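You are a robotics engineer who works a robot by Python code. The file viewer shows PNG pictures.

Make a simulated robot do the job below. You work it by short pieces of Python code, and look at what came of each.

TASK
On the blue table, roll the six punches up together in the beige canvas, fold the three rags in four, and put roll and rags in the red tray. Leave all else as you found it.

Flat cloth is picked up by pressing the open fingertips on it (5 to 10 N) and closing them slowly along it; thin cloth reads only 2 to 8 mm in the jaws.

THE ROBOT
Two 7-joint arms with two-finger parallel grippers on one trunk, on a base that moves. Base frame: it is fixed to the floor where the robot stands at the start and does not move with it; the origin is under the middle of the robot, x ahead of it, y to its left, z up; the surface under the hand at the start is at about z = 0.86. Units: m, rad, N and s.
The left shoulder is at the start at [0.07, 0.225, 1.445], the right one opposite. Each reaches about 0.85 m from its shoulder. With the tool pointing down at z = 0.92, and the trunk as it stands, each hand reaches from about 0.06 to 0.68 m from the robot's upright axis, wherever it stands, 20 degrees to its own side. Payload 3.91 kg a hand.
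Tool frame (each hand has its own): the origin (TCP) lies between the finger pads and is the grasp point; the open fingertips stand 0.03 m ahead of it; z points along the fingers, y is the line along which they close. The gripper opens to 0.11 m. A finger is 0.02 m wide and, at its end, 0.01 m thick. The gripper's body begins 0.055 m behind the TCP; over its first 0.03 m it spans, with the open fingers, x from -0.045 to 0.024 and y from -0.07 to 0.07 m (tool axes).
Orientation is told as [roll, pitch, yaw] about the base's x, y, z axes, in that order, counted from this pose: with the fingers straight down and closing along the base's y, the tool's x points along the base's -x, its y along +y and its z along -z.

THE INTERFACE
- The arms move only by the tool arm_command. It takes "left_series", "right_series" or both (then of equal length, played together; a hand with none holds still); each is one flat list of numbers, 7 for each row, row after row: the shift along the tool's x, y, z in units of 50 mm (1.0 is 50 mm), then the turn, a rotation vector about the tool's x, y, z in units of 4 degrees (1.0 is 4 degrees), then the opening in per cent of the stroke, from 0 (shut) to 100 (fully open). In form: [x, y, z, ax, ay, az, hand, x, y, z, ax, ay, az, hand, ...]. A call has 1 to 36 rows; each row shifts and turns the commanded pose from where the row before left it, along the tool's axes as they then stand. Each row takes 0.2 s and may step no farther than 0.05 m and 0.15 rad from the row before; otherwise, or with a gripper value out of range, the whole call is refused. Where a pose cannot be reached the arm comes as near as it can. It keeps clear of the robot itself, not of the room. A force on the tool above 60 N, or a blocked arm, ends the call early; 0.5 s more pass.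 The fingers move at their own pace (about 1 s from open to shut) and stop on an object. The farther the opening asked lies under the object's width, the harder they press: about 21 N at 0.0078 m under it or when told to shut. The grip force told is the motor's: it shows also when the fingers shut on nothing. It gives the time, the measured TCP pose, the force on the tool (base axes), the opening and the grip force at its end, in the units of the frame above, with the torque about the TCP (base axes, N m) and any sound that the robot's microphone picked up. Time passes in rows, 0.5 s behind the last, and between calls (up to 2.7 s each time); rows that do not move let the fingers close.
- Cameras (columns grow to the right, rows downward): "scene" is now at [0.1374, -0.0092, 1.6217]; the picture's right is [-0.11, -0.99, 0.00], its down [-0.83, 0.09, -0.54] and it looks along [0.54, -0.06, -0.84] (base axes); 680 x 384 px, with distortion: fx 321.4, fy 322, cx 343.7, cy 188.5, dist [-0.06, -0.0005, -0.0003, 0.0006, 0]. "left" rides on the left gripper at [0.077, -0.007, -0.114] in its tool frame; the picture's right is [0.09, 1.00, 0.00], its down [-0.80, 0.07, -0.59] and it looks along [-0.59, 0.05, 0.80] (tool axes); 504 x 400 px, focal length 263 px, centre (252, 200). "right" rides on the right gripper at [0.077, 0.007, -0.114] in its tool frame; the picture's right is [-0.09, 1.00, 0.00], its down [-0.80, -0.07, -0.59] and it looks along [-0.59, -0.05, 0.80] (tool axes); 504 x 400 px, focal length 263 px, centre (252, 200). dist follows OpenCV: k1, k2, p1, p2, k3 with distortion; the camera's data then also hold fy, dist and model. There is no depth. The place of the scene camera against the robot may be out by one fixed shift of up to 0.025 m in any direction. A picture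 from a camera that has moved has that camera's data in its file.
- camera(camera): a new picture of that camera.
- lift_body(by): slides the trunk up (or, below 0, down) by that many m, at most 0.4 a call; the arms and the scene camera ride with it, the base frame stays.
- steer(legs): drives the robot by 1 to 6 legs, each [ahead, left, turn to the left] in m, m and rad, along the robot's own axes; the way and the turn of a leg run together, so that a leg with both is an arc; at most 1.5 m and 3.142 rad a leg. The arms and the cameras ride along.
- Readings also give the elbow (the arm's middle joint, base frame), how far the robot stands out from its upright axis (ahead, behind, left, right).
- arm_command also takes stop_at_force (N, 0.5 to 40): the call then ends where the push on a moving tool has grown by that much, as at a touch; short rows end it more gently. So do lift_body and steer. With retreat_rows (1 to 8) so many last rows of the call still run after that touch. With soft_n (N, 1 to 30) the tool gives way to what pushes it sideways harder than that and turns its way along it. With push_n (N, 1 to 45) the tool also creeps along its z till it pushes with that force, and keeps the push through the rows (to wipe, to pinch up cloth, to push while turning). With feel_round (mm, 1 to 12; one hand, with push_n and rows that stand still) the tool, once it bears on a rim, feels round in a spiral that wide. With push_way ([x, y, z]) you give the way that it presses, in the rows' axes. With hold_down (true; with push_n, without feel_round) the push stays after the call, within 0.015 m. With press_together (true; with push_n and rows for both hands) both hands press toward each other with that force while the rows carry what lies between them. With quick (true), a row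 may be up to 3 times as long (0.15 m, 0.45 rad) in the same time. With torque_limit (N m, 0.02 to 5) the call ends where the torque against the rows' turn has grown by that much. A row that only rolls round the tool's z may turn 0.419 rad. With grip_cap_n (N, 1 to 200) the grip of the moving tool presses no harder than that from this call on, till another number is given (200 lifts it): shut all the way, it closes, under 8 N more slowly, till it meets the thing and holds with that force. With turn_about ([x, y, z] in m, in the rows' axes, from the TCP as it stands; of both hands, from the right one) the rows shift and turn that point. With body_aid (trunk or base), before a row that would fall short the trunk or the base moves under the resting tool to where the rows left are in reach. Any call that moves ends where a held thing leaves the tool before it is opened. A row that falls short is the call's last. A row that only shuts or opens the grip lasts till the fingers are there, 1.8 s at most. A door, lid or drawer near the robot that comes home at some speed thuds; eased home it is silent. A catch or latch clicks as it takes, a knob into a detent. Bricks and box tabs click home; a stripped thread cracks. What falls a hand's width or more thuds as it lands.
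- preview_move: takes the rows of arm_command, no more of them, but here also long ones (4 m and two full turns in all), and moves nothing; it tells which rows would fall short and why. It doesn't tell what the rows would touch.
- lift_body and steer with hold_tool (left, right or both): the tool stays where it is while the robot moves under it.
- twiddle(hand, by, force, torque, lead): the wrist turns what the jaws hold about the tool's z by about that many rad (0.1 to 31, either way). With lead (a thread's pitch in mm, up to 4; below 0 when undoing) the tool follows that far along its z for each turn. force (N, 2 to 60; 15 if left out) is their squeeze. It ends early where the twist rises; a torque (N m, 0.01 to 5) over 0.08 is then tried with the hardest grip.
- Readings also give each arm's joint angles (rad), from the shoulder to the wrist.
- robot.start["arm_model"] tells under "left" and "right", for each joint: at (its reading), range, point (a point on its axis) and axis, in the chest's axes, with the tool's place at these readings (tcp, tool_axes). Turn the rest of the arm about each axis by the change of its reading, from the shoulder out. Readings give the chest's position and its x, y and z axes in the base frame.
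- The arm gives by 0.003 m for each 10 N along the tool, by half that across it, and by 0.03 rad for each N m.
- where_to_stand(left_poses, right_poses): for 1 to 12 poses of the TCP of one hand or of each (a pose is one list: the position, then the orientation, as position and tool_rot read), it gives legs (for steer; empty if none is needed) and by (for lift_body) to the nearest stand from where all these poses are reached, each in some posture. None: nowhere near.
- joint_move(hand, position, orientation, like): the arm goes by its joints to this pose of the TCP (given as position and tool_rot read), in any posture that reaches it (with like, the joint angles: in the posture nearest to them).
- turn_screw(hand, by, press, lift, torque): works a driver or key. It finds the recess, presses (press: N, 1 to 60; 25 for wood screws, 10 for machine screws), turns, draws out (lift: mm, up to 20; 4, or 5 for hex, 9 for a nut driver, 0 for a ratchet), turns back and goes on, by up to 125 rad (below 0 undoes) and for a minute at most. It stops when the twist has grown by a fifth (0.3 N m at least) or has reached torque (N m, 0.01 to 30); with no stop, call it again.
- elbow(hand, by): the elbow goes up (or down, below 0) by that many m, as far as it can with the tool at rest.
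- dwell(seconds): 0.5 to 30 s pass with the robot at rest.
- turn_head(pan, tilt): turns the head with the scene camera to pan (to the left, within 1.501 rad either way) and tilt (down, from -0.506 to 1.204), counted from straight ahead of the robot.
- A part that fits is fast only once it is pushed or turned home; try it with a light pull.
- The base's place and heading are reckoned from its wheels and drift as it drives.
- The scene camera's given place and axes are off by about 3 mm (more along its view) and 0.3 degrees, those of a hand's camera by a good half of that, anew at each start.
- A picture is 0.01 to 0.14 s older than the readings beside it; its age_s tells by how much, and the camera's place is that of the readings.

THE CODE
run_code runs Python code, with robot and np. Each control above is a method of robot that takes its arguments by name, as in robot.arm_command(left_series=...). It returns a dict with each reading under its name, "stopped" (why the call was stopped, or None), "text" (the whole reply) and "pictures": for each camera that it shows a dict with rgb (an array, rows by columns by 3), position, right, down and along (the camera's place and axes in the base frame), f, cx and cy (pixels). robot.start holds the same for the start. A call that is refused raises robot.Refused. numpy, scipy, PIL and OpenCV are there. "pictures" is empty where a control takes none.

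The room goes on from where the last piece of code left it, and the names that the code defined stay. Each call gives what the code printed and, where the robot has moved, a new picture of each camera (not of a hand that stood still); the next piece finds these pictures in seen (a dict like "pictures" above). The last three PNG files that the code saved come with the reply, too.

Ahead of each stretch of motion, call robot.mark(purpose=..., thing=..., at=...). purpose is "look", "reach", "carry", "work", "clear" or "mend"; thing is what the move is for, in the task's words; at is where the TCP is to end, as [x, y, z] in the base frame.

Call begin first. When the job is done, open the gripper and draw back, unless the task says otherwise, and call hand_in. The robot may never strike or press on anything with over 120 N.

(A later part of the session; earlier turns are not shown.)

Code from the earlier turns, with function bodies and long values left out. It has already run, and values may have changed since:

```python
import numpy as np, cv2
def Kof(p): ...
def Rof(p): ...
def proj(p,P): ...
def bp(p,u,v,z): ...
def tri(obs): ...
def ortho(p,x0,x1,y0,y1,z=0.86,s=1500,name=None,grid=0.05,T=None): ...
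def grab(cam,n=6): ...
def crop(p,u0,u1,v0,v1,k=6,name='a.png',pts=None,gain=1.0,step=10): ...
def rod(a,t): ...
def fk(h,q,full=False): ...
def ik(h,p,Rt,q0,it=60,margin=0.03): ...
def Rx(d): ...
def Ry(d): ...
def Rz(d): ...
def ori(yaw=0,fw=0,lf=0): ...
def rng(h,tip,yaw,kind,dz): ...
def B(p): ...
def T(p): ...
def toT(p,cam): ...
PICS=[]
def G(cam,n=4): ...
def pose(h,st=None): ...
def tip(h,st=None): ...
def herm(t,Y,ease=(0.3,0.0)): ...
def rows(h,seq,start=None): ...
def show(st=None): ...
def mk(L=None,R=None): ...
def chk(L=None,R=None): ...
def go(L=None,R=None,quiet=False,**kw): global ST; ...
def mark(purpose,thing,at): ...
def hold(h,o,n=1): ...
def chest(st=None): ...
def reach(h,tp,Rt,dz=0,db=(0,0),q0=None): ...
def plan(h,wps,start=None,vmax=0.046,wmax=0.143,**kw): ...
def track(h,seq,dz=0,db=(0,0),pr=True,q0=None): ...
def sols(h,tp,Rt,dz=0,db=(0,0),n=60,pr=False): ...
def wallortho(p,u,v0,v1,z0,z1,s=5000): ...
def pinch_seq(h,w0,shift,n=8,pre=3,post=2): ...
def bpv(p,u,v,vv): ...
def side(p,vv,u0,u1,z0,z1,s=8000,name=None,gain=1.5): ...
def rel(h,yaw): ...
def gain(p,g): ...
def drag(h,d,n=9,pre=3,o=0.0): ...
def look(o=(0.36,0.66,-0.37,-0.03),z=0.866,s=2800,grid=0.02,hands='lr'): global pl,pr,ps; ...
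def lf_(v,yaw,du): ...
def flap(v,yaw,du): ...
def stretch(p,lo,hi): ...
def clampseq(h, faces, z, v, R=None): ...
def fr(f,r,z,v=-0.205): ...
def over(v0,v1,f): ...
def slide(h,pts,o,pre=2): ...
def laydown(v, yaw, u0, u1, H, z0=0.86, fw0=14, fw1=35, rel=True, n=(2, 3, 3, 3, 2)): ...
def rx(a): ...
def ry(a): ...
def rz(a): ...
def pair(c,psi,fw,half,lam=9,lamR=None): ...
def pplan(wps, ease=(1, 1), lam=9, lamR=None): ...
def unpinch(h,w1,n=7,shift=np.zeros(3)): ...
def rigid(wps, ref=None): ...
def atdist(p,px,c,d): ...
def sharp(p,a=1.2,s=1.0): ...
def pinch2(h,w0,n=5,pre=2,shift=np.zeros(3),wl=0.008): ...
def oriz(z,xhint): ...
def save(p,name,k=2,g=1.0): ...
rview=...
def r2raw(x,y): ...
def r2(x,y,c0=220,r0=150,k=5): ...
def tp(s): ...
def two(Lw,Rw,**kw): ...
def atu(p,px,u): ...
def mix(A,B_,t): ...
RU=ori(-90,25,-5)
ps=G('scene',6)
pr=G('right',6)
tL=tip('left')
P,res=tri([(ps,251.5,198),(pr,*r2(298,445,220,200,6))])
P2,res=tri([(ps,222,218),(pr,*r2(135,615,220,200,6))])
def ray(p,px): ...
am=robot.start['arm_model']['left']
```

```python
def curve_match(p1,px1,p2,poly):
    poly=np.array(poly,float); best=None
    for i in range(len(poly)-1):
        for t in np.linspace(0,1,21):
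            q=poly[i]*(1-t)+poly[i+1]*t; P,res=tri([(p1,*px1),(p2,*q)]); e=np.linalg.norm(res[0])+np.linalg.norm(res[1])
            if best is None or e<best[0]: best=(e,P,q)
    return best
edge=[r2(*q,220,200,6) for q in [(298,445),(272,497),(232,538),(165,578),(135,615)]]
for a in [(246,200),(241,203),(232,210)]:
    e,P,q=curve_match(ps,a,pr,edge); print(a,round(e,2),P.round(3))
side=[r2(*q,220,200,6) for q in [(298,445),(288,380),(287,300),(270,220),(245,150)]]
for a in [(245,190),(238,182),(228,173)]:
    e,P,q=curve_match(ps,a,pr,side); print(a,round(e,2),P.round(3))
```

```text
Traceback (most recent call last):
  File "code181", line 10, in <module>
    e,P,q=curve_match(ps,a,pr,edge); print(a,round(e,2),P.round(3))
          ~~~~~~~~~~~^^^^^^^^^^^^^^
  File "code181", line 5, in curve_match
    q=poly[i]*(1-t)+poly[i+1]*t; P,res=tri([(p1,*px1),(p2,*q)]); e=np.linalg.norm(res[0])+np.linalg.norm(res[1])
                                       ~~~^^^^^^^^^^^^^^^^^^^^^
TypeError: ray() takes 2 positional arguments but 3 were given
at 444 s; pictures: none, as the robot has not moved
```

```python
import dis, gc, types
old=[o for o in gc.get_objects() if isinstance(o,types.FunctionType) and o.__name__=='ray']
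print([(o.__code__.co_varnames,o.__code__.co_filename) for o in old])
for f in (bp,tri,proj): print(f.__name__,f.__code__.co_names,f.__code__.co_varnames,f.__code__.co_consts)
dis.dis(bp)
print([k for k in ps.keys()], ps.get('dist'), ps.get('fy'))
```

```text
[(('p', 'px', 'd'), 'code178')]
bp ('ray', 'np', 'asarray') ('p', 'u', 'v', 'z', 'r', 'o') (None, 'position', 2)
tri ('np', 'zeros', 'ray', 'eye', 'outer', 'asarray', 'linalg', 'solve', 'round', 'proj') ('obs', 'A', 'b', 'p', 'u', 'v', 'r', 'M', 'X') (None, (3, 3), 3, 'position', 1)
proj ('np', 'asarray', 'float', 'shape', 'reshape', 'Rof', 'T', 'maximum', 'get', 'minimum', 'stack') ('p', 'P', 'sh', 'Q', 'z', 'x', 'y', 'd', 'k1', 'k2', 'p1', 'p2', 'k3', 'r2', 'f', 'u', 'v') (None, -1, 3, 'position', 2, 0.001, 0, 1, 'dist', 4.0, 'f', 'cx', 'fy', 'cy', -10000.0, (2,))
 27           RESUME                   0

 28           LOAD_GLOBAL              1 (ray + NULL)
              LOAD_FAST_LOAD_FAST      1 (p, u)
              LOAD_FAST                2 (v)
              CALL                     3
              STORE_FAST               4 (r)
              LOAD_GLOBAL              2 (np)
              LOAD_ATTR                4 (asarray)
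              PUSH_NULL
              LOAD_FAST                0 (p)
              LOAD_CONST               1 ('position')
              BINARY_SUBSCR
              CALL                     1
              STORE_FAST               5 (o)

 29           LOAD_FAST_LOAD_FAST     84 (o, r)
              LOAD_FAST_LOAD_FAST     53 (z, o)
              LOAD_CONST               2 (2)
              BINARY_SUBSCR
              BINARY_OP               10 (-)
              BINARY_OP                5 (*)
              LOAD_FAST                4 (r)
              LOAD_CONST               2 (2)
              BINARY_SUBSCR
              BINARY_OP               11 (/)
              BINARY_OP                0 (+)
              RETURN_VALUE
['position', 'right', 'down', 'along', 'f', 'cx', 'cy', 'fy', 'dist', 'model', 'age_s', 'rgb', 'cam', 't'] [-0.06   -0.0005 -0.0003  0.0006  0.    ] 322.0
at 444 s; pictures: none, as the robot has not moved
```

```python
import cv2
def ray(p,u,v):
    K=np.array([[p['f'],0,p['cx']],[0,p.get('fy',p['f']),p['cy']],[0,0,1.0]]); D=np.array(p.get('dist',np.zeros(5)) if p.get('dist') is not None else np.zeros(5),float)
    x,y=cv2.undistortPoints(np.array([[[u,v]]],float),K,D)[0,0]
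    d=np.asarray(p['along'])+np.asarray(p['right'])*x+np.asarray(p['down'])*y
    return d/np.linalg.norm(d)
print(proj(ps,bp(ps,120,300,0.86)),proj(pr,bp(pr,200,10,0.86)), tri([(ps,251.5,198),(pr,*r2(298,445,220,200,6))]))
for a in [(246,200),(241,203),(232,210)]:
    e,P,q=curve_match(ps,a,pr,edge); print(a,round(e,2),P.round(3))
side=[r2(*q,220,200,6) for q in [(298,445),(288,380),(287,300),(270,220),(245,150)]]
for a in [(245,190),(238,182),(228,173)]:
    e,P,q=curve_match(ps,a,pr,side); print(a,round(e,2),P.round(3))
```

```text
[120.02746837 299.98391338] [199.9878151    9.97764411] (array([ 0.63132484, -0.10726368,  1.06950616]), [array([-0.1,  0.3]), array([-0.3,  0.2])])
(246, 200) 0.0 [ 0.63  -0.096  1.066]
(241, 203) 0.24 [ 0.626 -0.085  1.06 ]
(232, 210) 0.0 [ 0.614 -0.066  1.052]
(245, 190) 0.0 [ 0.633 -0.101  1.097]
(238, 182) 0.0 [ 0.633 -0.095  1.124]
(228, 173) 2.26 [ 0.633 -0.083  1.15 ]
at 444 s; pictures: none, as the robot has not moved
```

```python
RB=oriz((-0.14,0.93,-0.33),(0,0,-1)); tg=np.array((0.6275,-0.080,1.069))
sR=plan('right',[(tg-0.075*RB[:,2],RB,0.036,6),(tg,RB,0.03,5)]); b=track('right',sR); t=chk(None,sR)['text']
if 'short' not in t and b[:,7].max()<1:
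    mark('reach','second corner of the white rag',tg)
    go(None,sR)
    ps=G('scene',6); pr=G('right',6)
    crop(ps,205,285,160,235,k=12,name='s.png',gain=1.3); rview(pr,g=1.6,c=(190,310),r=(170,320),k=7)
```

```text
right min J6 0.59 max err 0.2 last [ 1.14  0.2  -1.82  1.15 -0.15  0.59  0.98  0.15]
right 11 rows; max step 0.035 m 0.063 rad
every row is in reach
left tip [ 0.6396 -0.0386  1.3054] z [ 0.421 -0.082 -0.903] x [ 0.004  0.996 -0.089] open 0.0018 gf 21.4 F [ 1.1 -1.8 -1.8] q [ 2.13  1.17 -1.73  2.15 -1.44  0.06  1.01]
right tip [ 0.627  -0.0792  1.0688] z [-0.143  0.934 -0.329] x [ 0.052 -0.325 -0.944] open 0.0315 gf 0.2 F [ 2.2 -1.   2.1] q [ 1.13  0.22 -1.79  1.17 -0.17  0.58  0.96]
t 446.3 stopped None chest [ 0.158 -0.286  1.445] {"right joints allow a turn about the tool's z of": [3.142, -4.712], 'stops so far': 2}
at 447 s; pictures: scene, right, s.png, r.png
```

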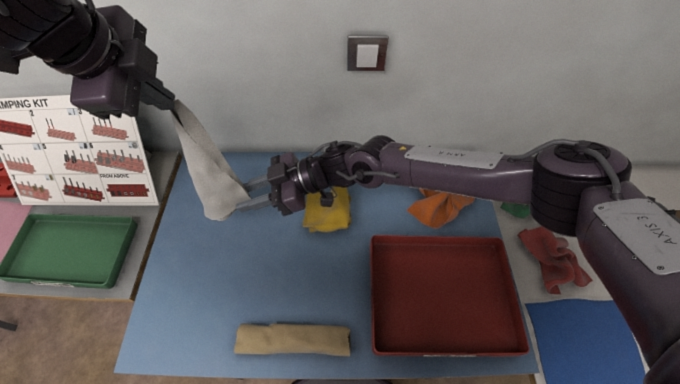

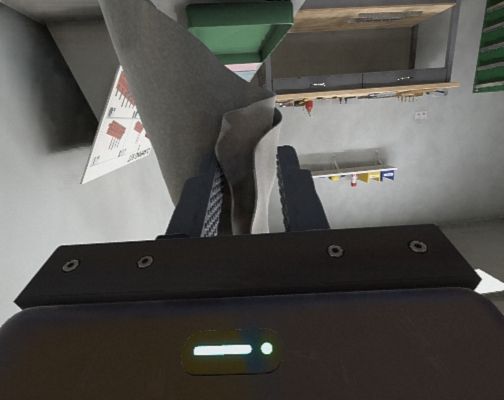

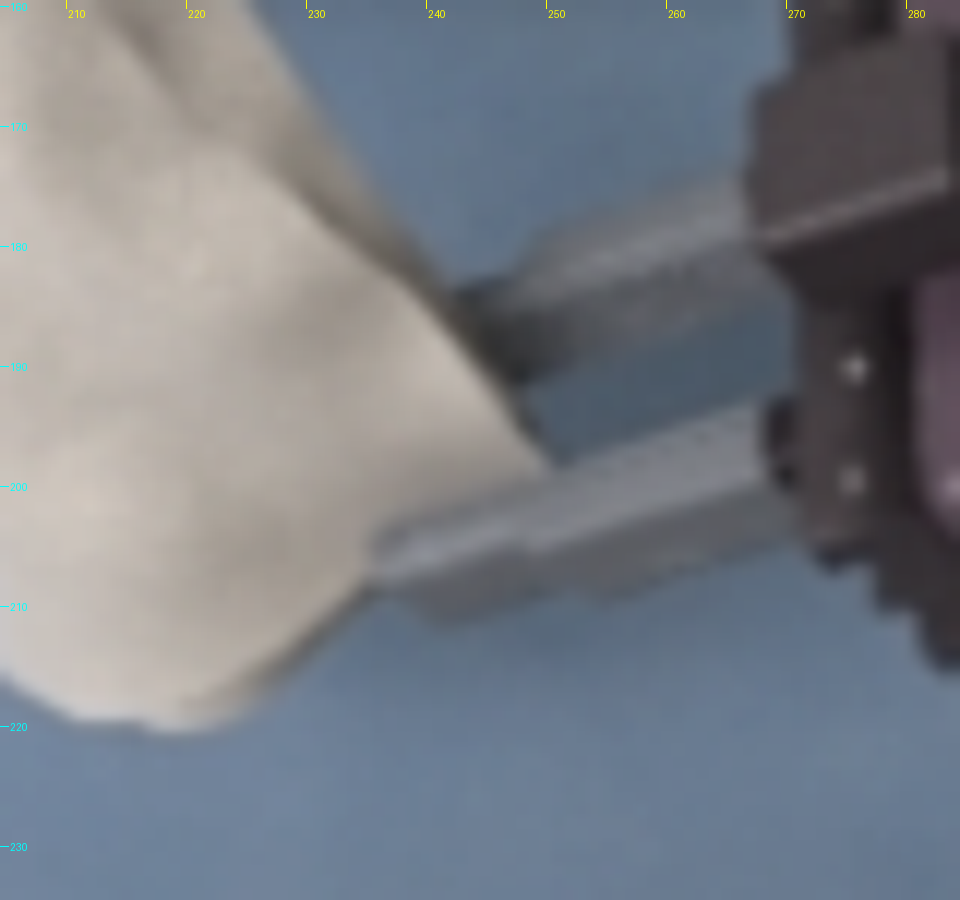

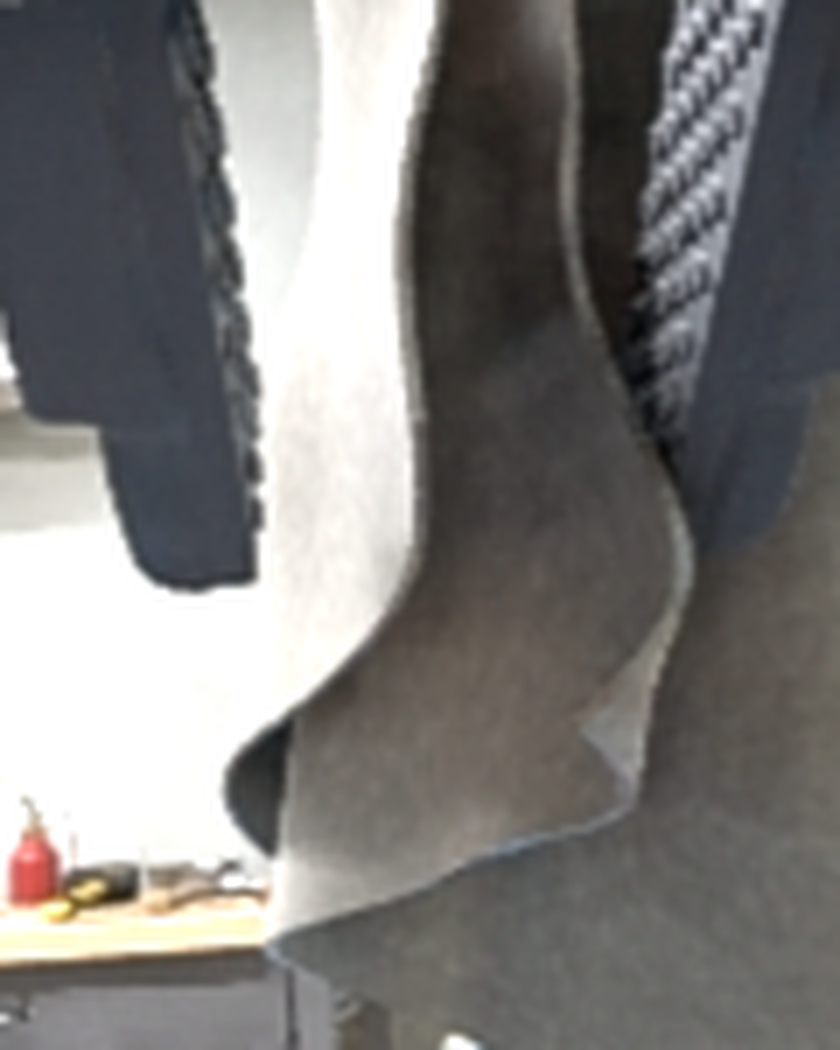

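```python
prev=[p for p in PICS if p['cam']=='right' and 439<p['t']<446][-1]
tR=tip('right'); RR=pose('right')[1]
for a,b in [((585,510),(580,730)),((598,590),(635,800)),((665,385),(690,550)),((570,120),(570,230)),((178,790),(268,945))]:
    P,res=tri([(prev,*r2(*a,235,255,14)),(pr,*r2(*b,190,170,7))]); print(P.round(3),np.round(res,1).tolist(),((P-tR)@RR*1000).round())
print(((np.array([0.6313,-0.1073,1.0695])-tR)@RR*1000).round())
```

```text
[ 0.639 -0.1    1.047] [[-0.1, -0.3], [0.3, 0.9]] [ 28.  -9. -14.]
[ 0.643 -0.086  1.041] [[-0.0, -0.0], [0.0, 0.0]] [ 29. -14.   1.]
[ 0.649 -0.099  1.058] [[0.0, 0.1], [-0.1, -0.4]] [ 17. -19. -18.]
[ 0.643 -0.1    1.084] [[0.0, -0.1], [-0.0, 0.2]] [ -7. -12. -27.]
[ 0.604 -0.044  1.028] [[0.2, 0.4], [-0.3, -0.9]] [25. 18. 50.]
[  9.   0. -27.]
at 447 s; pictures: none, as the robot has not moved
```

```python
t1=tR+RR@np.array((0.004,-0.008,0.0)); t2=tR+RR@np.array((0.024,-0.010,0.007))
sR=plan('right',[(t1,RR,0.044,2),(t2,RR,0.04,3)])
mark('reach','second corner of the white rag',t2)
go(None,sR)
ps=G('scene',6); pr=G('right',6)
crop(ps,205,285,160,235,k=12,name='s.png',gain=1.3); rview(pr,g=1.6,c=(190,310),r=(170,320),k=7)
```

```text
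left tip [ 0.6396 -0.0383  1.3054] z [ 0.421 -0.082 -0.903] x [ 0.004  0.996 -0.089] open 0.0018 gf 21.1 F [ 1.1 -1.7 -1.8] q [ 2.13  1.17 -1.73  2.15 -1.44  0.06  1.01]
right tip [ 0.6369 -0.0787  1.044 ] z [-0.143  0.932 -0.332] x [ 0.058 -0.327 -0.943] open 0.0395 gf 0.1 F [ 1.3 -0.9  2.4] q [ 1.09  0.15 -1.81  1.03 -0.16  0.65  0.92]
t 448.3 stopped None chest [ 0.158 -0.286  1.445] {"right joints allow a turn about the tool's z of": [3.316, -4.712], 'stops so far': 2}
at 448 s; pictures: scene, right, s.png, r.png
```

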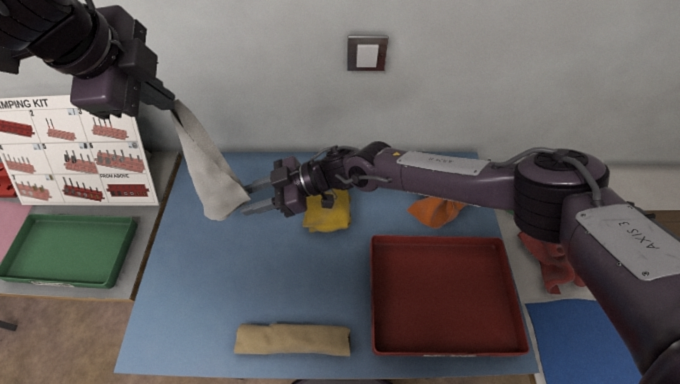

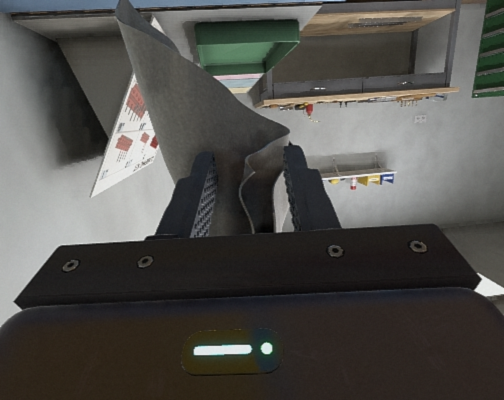

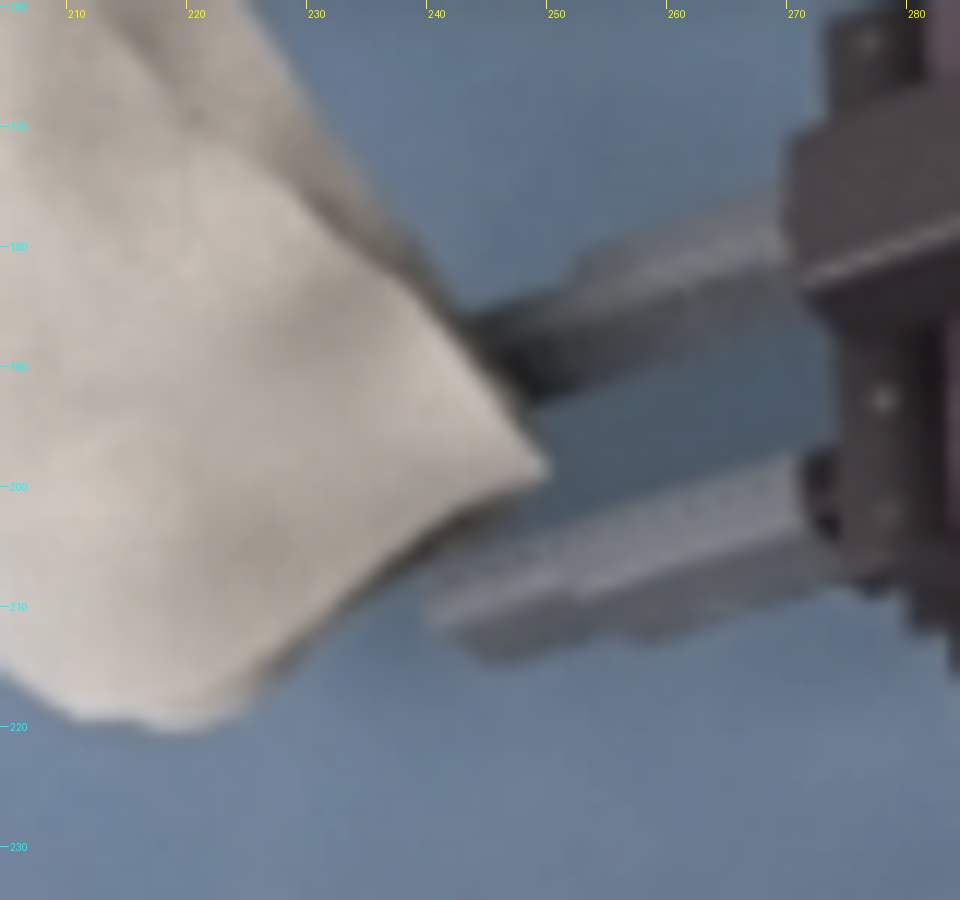

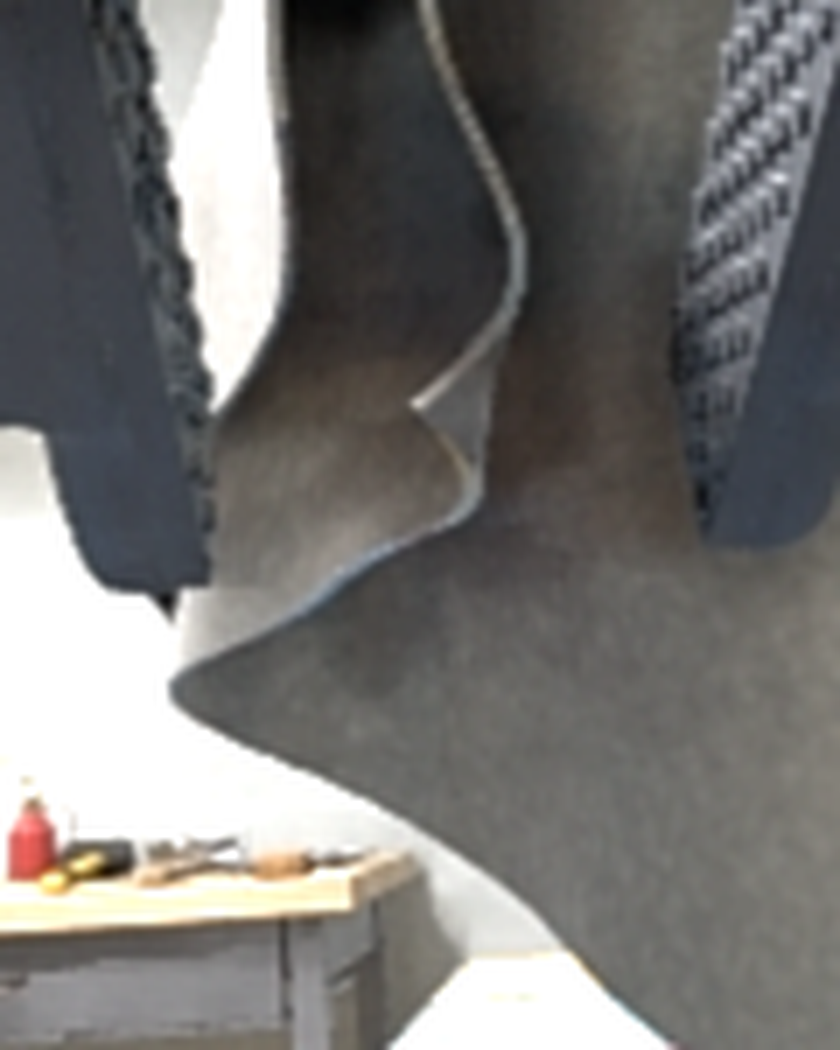

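```python
prev2=[p for p in PICS if p['cam']=='right' and 446<p['t']<448][-1]
tR=tip('right'); RR=pose('right')[1]
for nm,a,b in [('tip',(580,730),(415,405)),('bend',(635,800),(480,500)),('bulge',(690,550),(520,260)),('outer tip',(422,415),(283,118)),('outer bend',(410,580),(285,300)),('fold',(268,945),(172,690))]:
    P,res=tri([(prev2,*r2(*a,190,170,7)),(pr,*r2(*b,190,170,7))]); print(nm,P.round(3),np.round(res,1).tolist(),((P-tR)@RR*1000).round())
for P in [(0.6313,-0.1073,1.0695),(0.626,-0.085,1.06),(0.614,-0.066,1.052)]: print(((np.array(P)-tR)@RR*1000).round())
```

```text
tip [ 0.639 -0.1    1.046] [[0.2, -0.1], [-0.1, 0.1]] [  5.   1. -21.]
bend [ 0.642 -0.084  1.041] [[0.2, -0.1], [-0.2, 0.1]] [ 5. -5. -4.]
bulge [ 0.649 -0.094  1.059] [[0.8, -0.5], [-0.8, 0.5]] [ -8.  -9. -21.]
outer tip [ 0.63  -0.101  1.07 ] [[-0.5, 0.2], [0.4, -0.2]] [-18.  10. -29.]
outer bend [ 0.626 -0.083  1.06 ] [[-0.5, 0.2], [0.5, -0.2]] [-14.  11.  -8.]
fold [ 0.604 -0.043  1.029] [[-0.6, 0.3], [0.6, -0.3]] [ 1. 27. 43.]
[-15.  10. -34.]
[-14.  12. -10.]
[-13.  21.  12.]
at 448 s; pictures: none, as the robot has not moved
```

```python
tg=tR+RR@np.array((-0.0005,-0.002,0.005))
sR=plan('right',[(tg,RR,0.022,2),(tg,RR,0.0,3)]); sR+=[sR[-1]]*2
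mark('reach','second corner of the white rag',tg)
go(None,sR)
ps=G('scene',4); pr=G('right',6); rview(pr,g=1.6,c=(190,310),r=(170,320),k=7)
print(np.linalg.norm(tip('left')-tip('right')))
```

```text
left tip [ 0.6396 -0.0384  1.3054] z [ 0.421 -0.082 -0.903] x [ 0.004  0.996 -0.089] open 0.0018 gf 21.0 F [ 1.1 -1.8 -1.8] q [ 2.13  1.17 -1.73  2.15 -1.44  0.06  1.01]
right tip [ 0.6385 -0.0734  1.0431] z [-0.144  0.931 -0.335] x [ 0.053 -0.331 -0.942] open 0.002 gf 16.5 F [ 1.2 -0.6  1.7] q [ 1.09  0.13 -1.81  1.01 -0.17  0.65  0.93]
t 450.9 stopped None chest [ 0.158 -0.286  1.445] {'left_mean force': [1.63, -1.24, -1.82], 'right_mean force': [1.28, -0.13, 1.65], "right joints allow a turn about the tool's z of": [3.316, -4.712], 'stops so far': 2}
0.2645893681079639
at 451 s; pictures: scene, right, r.png
```

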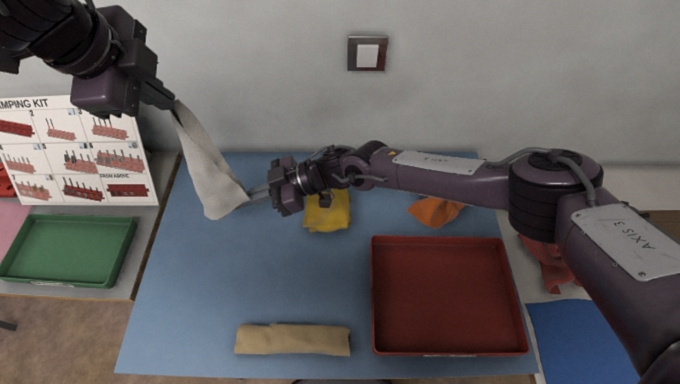

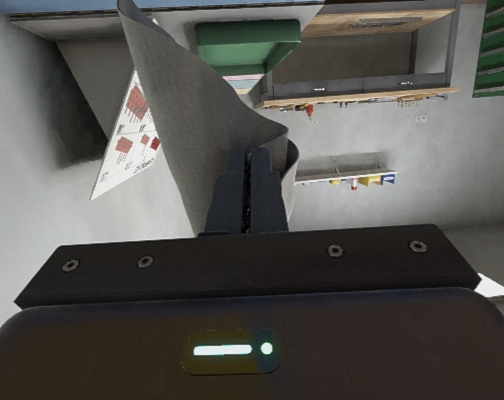

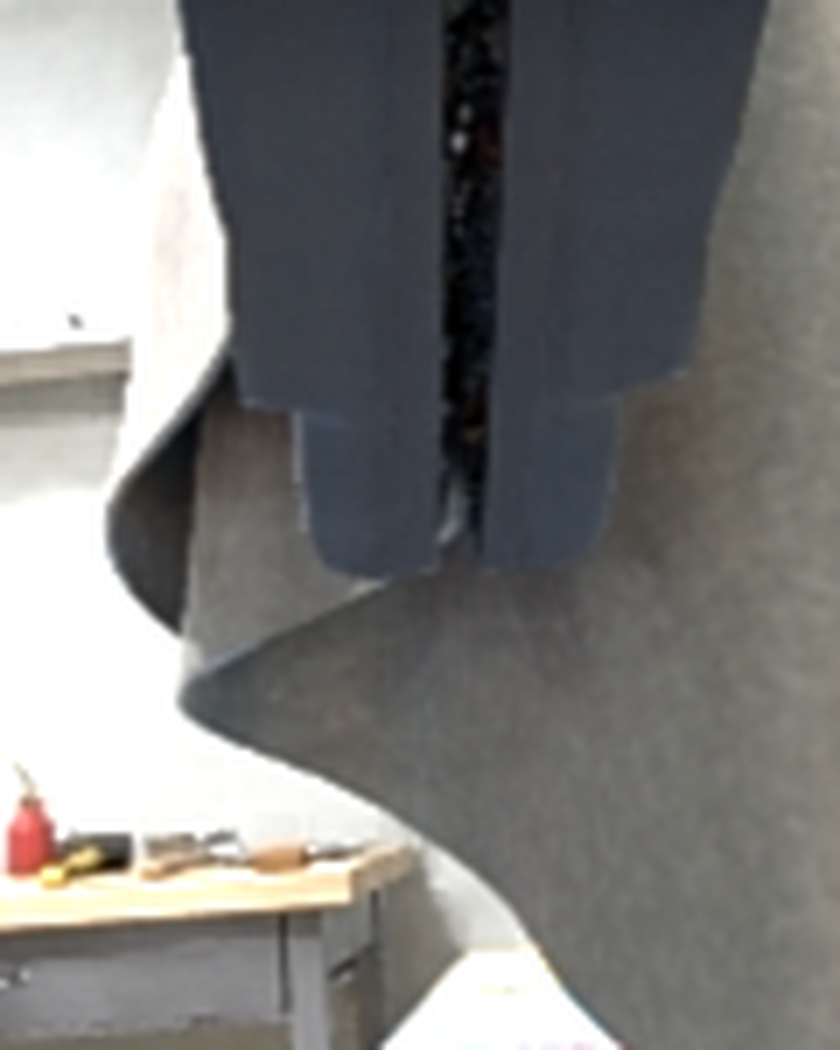

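```python
RH2=oriz((0.2,-0.74,-0.64),(0,0.3,1))
Lw=[((0.637,-0.04,1.295),mix(RU,RH2,0.25),0.0,5),((0.635,-0.04,1.272),mix(RU,RH2,0.55),0.0,5),((0.632,-0.042,1.222),mix(RU,RH2,0.85),0.0,5),((0.63,-0.044,1.18),RH2,0.0,5)]
RD=ori(90,18,0)
Rw=[((0.637,-0.15,1.065),mix(RR,RD,0.2),0.0,5),((0.635,-0.228,1.108),mix(RR,RD,0.52),0.0,5),((0.632,-0.286,1.148),mix(RR,RD,0.85),0.0,5),((0.63,-0.305,1.165),RD,0.0,5)]
sL,sR=two(Lw,Rw); a=track('left',sL); b=track('right',sR); print(np.linalg.norm(tp(sL)-tp(sR),axis=1).round(3))
t=chk(sL,sR)['text']
if 'short' not in t:
    mark('work','spread the white rag between both hands',(0.63,-0.175,1.17))
    go(sL,sR)
    _=G('scene',8); ps=G('scene',6); pl=G('left',4); pr=G('right',4)
    crop(ps,170,400,110,290,k=5,name='s.png',gain=1.3)
```

```text
left min J6 -0.06 max err 0.2 last [ 1.81  1.42 -2.04  1.85 -0.7   0.62 -2.13  0.19]
right min J6 -0.10 max err 0.2 last [ 1.89  0.28 -1.9   1.87 -1.25 -0.09  1.57  0.18]
[0.262 0.259 0.257 0.256 0.255 0.254 0.252 0.251 0.25  0.249 0.249 0.25  0.25  0.251 0.252 0.254 0.255 0.256 0.257 0.259 0.26  0.261]
left 22 rows; max step 0.010 m 0.141 rad
right 22 rows; max step 0.018 m 0.078 rad
every row is in reach
left tip [ 0.6305 -0.0453  1.1797] z [ 0.2   -0.741 -0.641] x [ 0.297 -0.578  0.76 ] open 0.0018 gf 21.0 F [-1.3 -5.3 -1.5] q [ 1.82  1.43 -2.05  1.86 -0.7   0.61 -2.13]
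right tip [ 0.629  -0.305   1.1638] z [ 0.311  0.004 -0.95 ] x [-0.004 -1.    -0.005] open 0.002 gf 17.0 F [0.9 1.9 0.2] q [ 1.93  0.27 -1.95  1.89 -1.2  -0.08  1.6 ]
t 455.9 stopped None chest [ 0.158 -0.285  1.445] {"left joints allow a turn about the tool's z of": [0.873, -5.061], "right joints allow a turn about the tool's z of": [1.396, -4.887], 'stops so far': 2}
at 457 s; pictures: scene, right, left, s.png
```

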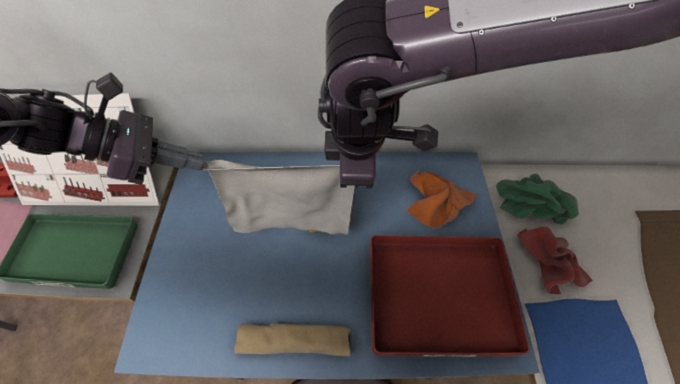

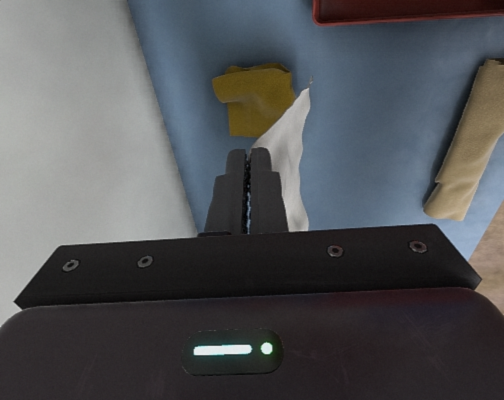

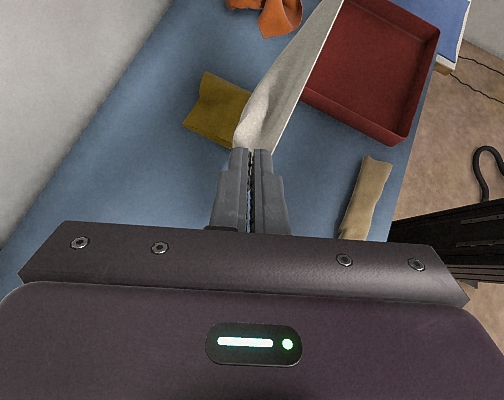

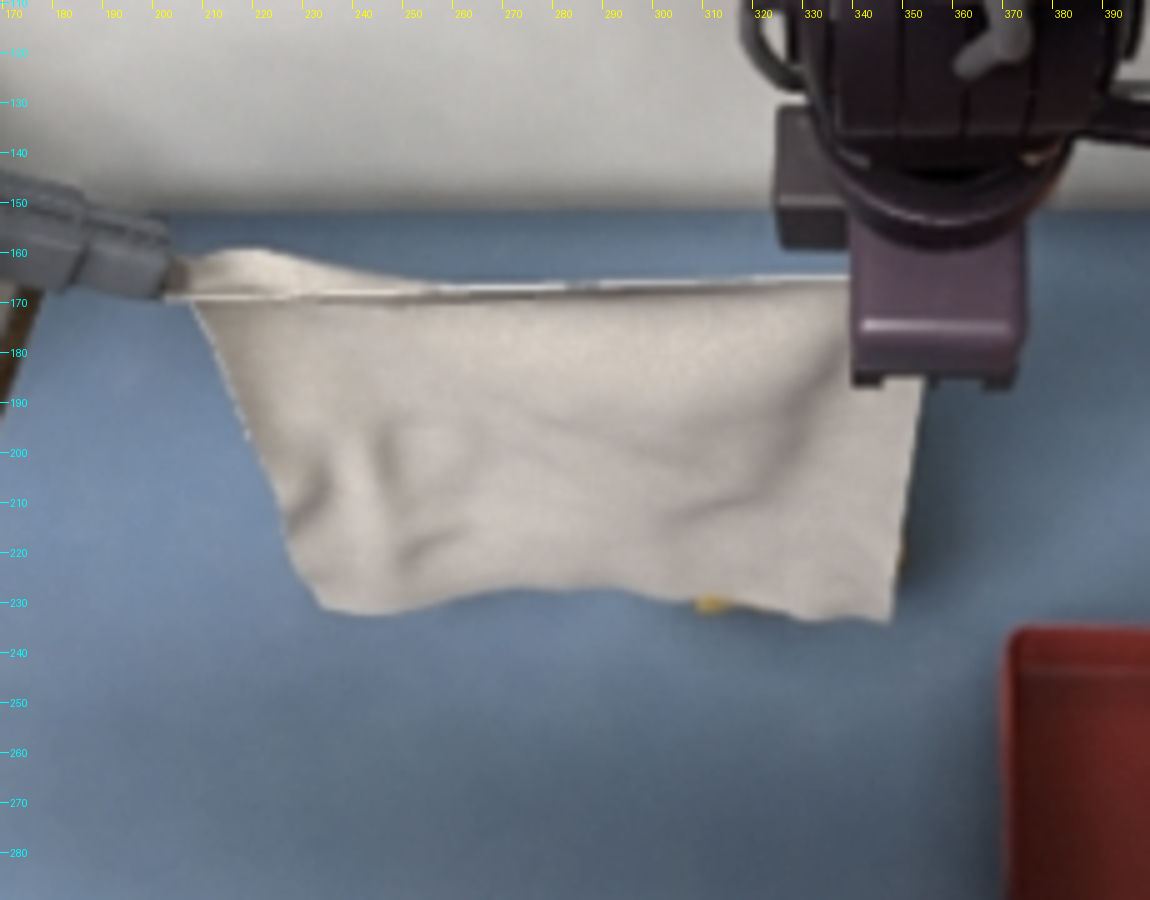

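```python
P,res=tri([(ps,348,234),(pr,310.5,86)]); print(P.round(3),np.round(res,1).tolist(),np.linalg.norm(P-tip('right')))
for u in (0.61,0.62,0.63,0.64): Q=atu(ps,(234,231),u); print(u,Q,np.linalg.norm(Q-tip('left')).round(3),np.linalg.norm(Q-P).round(3),atu(ps,(280,227),u))
crop(pl,210,350,0,175,k=5,name='l.png',gain=1.1); crop(pr,220,340,70,240,k=5,name='r.png',gain=1.3)
```

```text
[ 0.621 -0.297  0.94 ] [[-2.0, -1.7], [3.1, -4.1]] 0.22407634858847675
0.61 [ 0.61  -0.044  0.966] 0.215 0.254 [ 0.61  -0.152  0.988]
0.62 [ 0.62  -0.036  0.946] 0.234 0.261 [ 0.62  -0.148  0.968]
0.63 [ 0.63  -0.029  0.925] 0.255 0.268 [ 0.63  -0.143  0.948]
0.64 [ 0.64  -0.021  0.904] 0.277 0.278 [ 0.64  -0.139  0.928]
at 457 s; pictures: l.png, r.png
```

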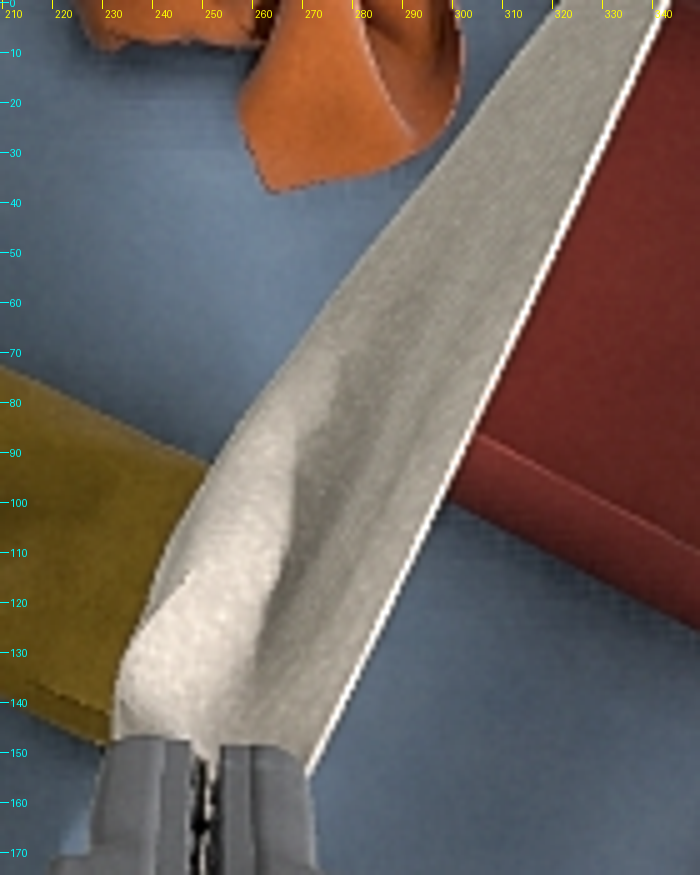

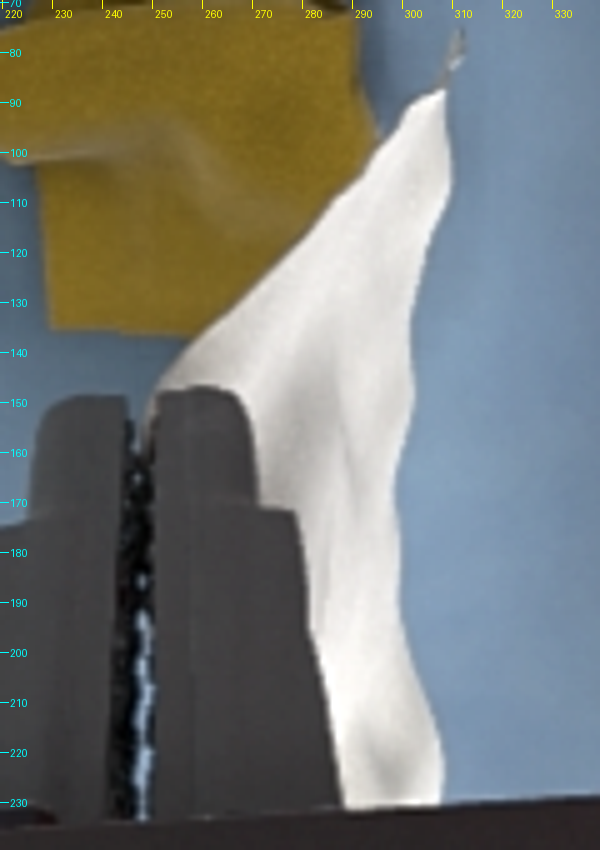

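```python
P_=[(0.625,1.115,3),(0.595,1.092,3),(0.55,1.058,3),(0.50,1.015,3),(0.462,0.985,4)]
Lw=[((u,-0.047,z+0.011),RH2,0.0,n) for u,z,n in P_]
Rw=[((u,-0.305,z),ori(90,f,0),0.0,n) for (u,z,n),f in zip(P_,(18,17,15,13,12))]
sL,sR=two(Lw,Rw); _=track('left',sL); _=track('right',sR)
t=chk(sL,sR)['text']
if 'short' not in t:
    mark('work','lay the lower half of the white rag on the table',(0.462,-0.176,0.99))
    go(sL,sR)
    look((0.40,0.72,-0.36,0.02),z=0.862,s=2400)
```

```text
left min J6 0.44 max err 0.3 last [ 1.41  1.54 -2.39  1.95 -0.2   0.44 -2.46  0.12]
right min J6 -0.48 max err 0.3 last [ 1.54  0.09 -2.19  2.01 -1.07 -0.48  1.88  0.08]
left 16 rows; max step 0.024 m 0.001 rad
right 16 rows; max step 0.023 m 0.013 rad
every row is in reach
left tip [ 0.4618 -0.0474  0.9964] z [ 0.207 -0.743 -0.636] x [ 0.292 -0.574  0.765] open 0.0018 gf 20.9 F [-0.6 -2.8 -1.7] q [ 1.32  1.56 -2.3   1.97 -0.2   0.44 -2.47]
right tip [ 0.4612 -0.306   0.9852] z [ 0.207  0.004 -0.978] x [ 0.    -1.    -0.004] open 0.002 gf 16.5 F [0.5 1.6 0.4] q [ 1.54  0.09 -2.18  2.02 -1.08 -0.49  1.89]
t 460.4 stopped None chest [ 0.156 -0.286  1.443] {"left joints allow a turn about the tool's z of": [0.524, -5.411], "right joints allow a turn about the tool's z of": [1.222, -2.793], 'stops so far': 2}
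at 461 s; pictures: scene, right, left, o.png, l.png, r.png
```

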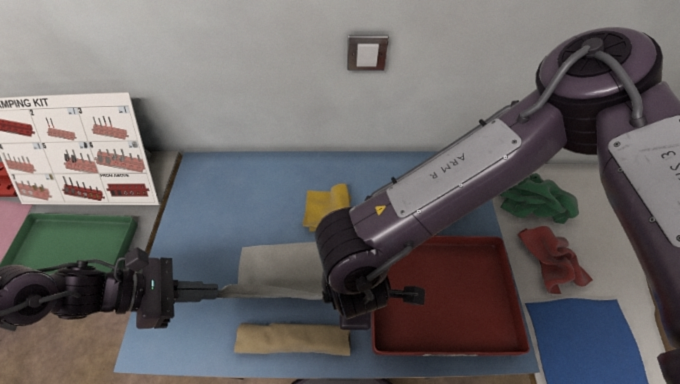

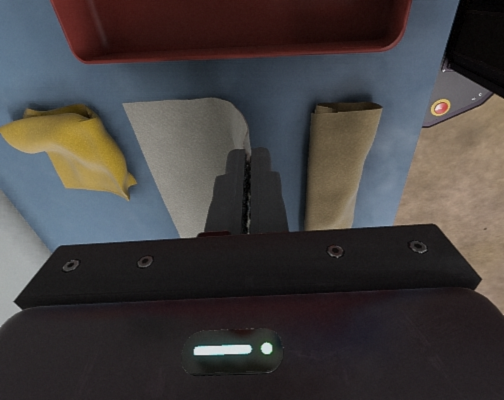

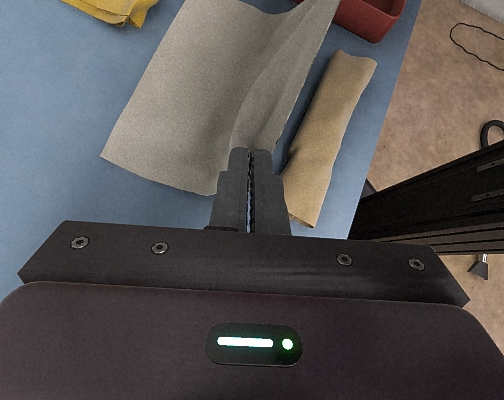

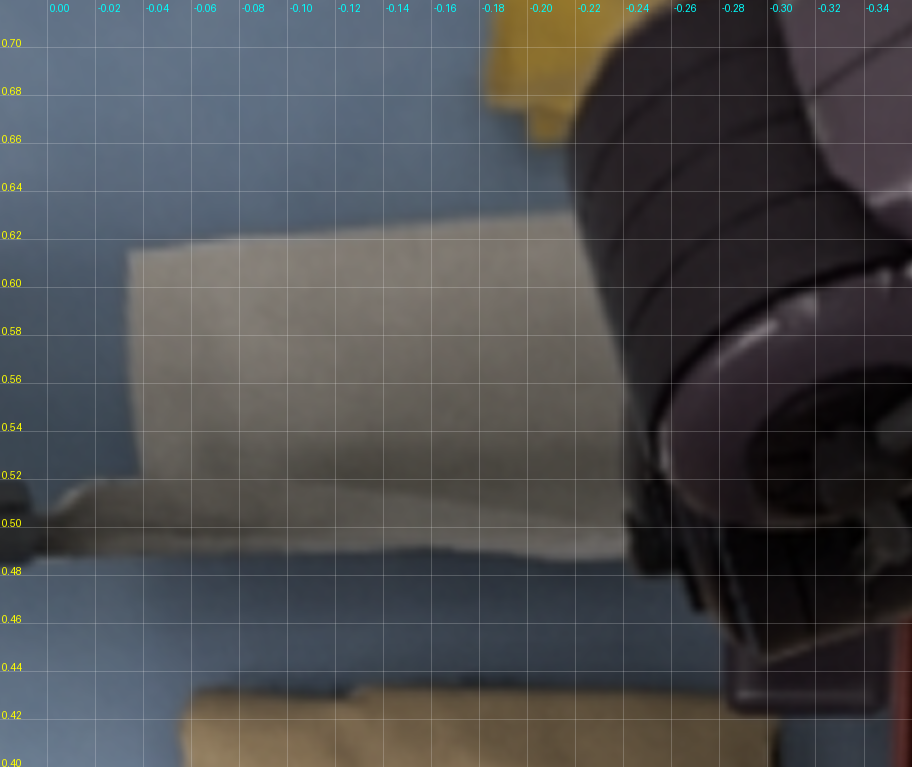

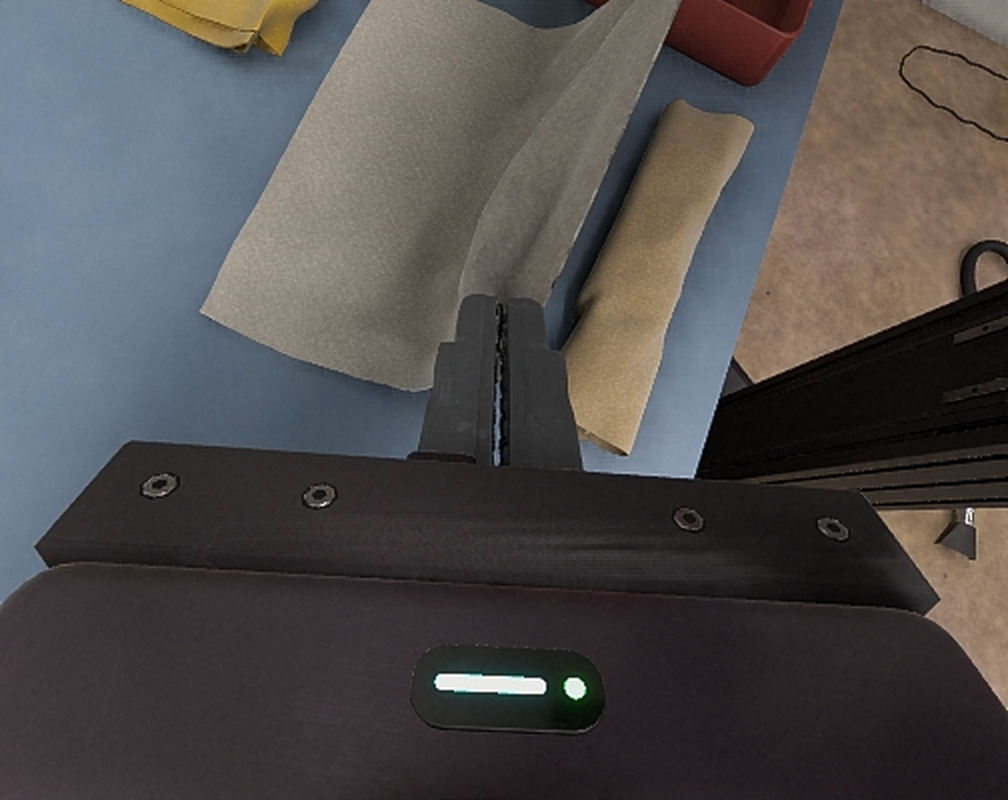

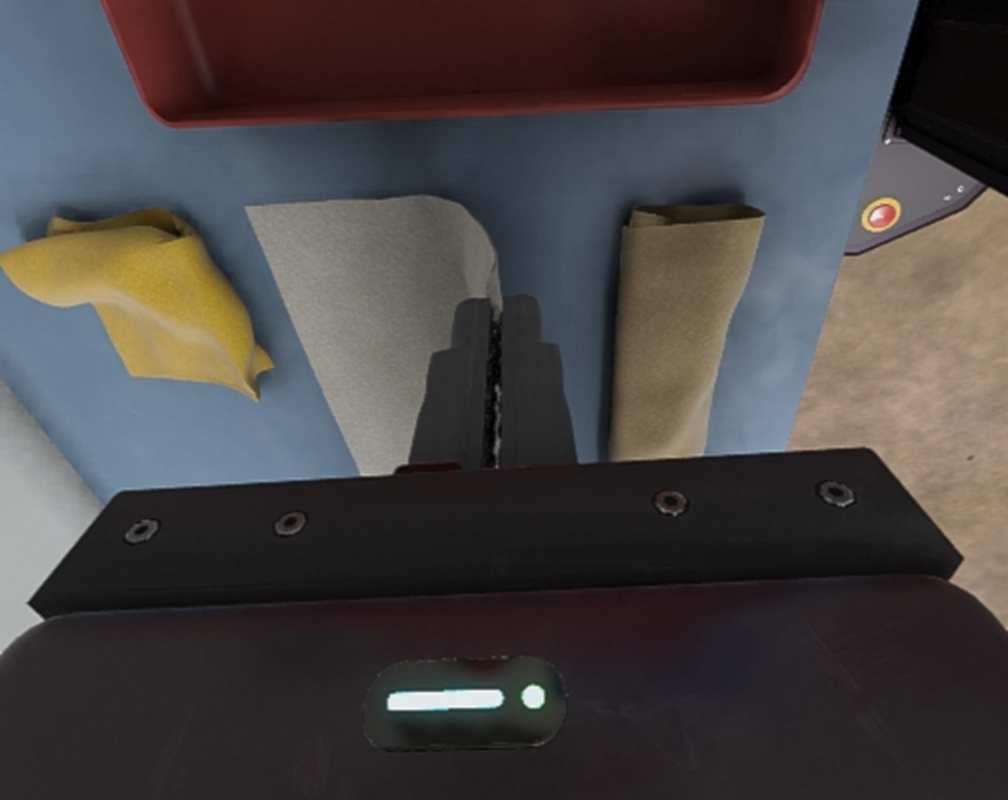

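```python
print('R',bp(pr,122.5,103.5,0.862).round(4),bp(pr,165,100,0.862).round(4),bp(pr,179,236,0.862).round(4))
print('L',bp(pl,100,156,0.862).round(4),bp(pl,150,179.5,0.862).round(4),bp(pl,205,195,0.864).round(4),bp(pl,155,55,0.862).round(4),bp(pl,183,1,0.862).round(4))
```

```text
R [ 0.6366 -0.3071  0.862 ] [ 0.5831 -0.3094  0.862 ] [ 0.6245 -0.1015  0.862 ]
L [ 0.6117 -0.0367  0.862 ] [ 0.554  -0.0363  0.862 ] [ 0.4938 -0.0458  0.864 ] [ 0.6237 -0.1775  0.862 ] [ 0.633  -0.2686  0.862 ]
at 461 s; pictures: none, as the robot has not moved
```

```python
RF2=oriz((-0.25,-0.38,-0.89),(-0.82,0.57,0))
Lw=[((0.495,-0.050,0.992),ori(-168,15,-30),0.0,10),((0.545,-0.050,0.962),ori(-98,5,-26),0.0,9),((0.583,-0.050,0.912),ori(-55,-8,-24),0.0,6),((0.593,-0.050,0.874),RF2,0.0,4)]
Rw=[((0.505,-0.304,0.978),ori(90,8,0),0.0,10),((0.556,-0.303,0.95),ori(90,-2,0),0.0,9),((0.590,-0.303,0.905),ori(90,-10,0),0.0,6),((0.599,-0.303,0.872),ori(90,-13,0),0.0,4)]
sL,sR=two(Lw,Rw); a=track('left',sL); b=track('right',sR); print(np.linalg.norm(tp(sL)-tp(sR),axis=1).round(3))
t=chk(sL,sR)['text']
if 'short' not in t and a[:,5].min()>-1.6:
    mark('work','fold the white rag in half',(0.596,-0.176,0.873))
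    go(sL,sR)
    look((0.42,0.74,-0.36,0.02),z=0.864,s=2400)
```

```text
left min J6 -0.04 max err 0.0 last [ 1.15  0.63 -1.96  1.01 -0.92  0.49  1.4   0.02]
right min J6 -0.47 max err 0.3 last [ 1.27 -0.11 -2.31  0.85 -0.93  0.4   1.13  0.02]
[0.259 0.258 0.258 0.257 0.257 0.256 0.256 0.255 0.255 0.255 0.255 0.254 0.254 0.254 0.254 0.254 0.254 0.254 0.254 0.254 0.253 0.253 0.253 0.253 0.253 0.253 0.253 0.253 0.253 0.253]
left 30 rows; max step 0.012 m 0.137 rad
right 30 rows; max step 0.011 m 0.026 rad
every row is in reach
left tip [ 0.5932 -0.0498  0.8739] z [-0.254 -0.376 -0.891] x [-0.824  0.566 -0.004] open 0.0018 gf 20.7 F [-0.7  0.1 -0.1] q [ 1.1   0.66 -1.84  1.01 -1.    0.42  1.34]
right tip [ 0.6001 -0.3032  0.8721] z [-0.223 -0.005 -0.975] x [ 0.001 -1.     0.005] open 0.002 gf 16.6 F [0.5 0.8 0.2] q [ 1.23 -0.08 -2.19  0.84 -1.03  0.29  1.04]
t 467.2 stopped None chest [ 0.159 -0.286  1.444] {"left joints allow a turn about the tool's z of": [4.712, -1.92], "right joints allow a turn about the tool's z of": [3.316, -4.363], 'stops so far': 2}
at 467 s; pictures: scene, right, left, o.png, l.png, r.png
```

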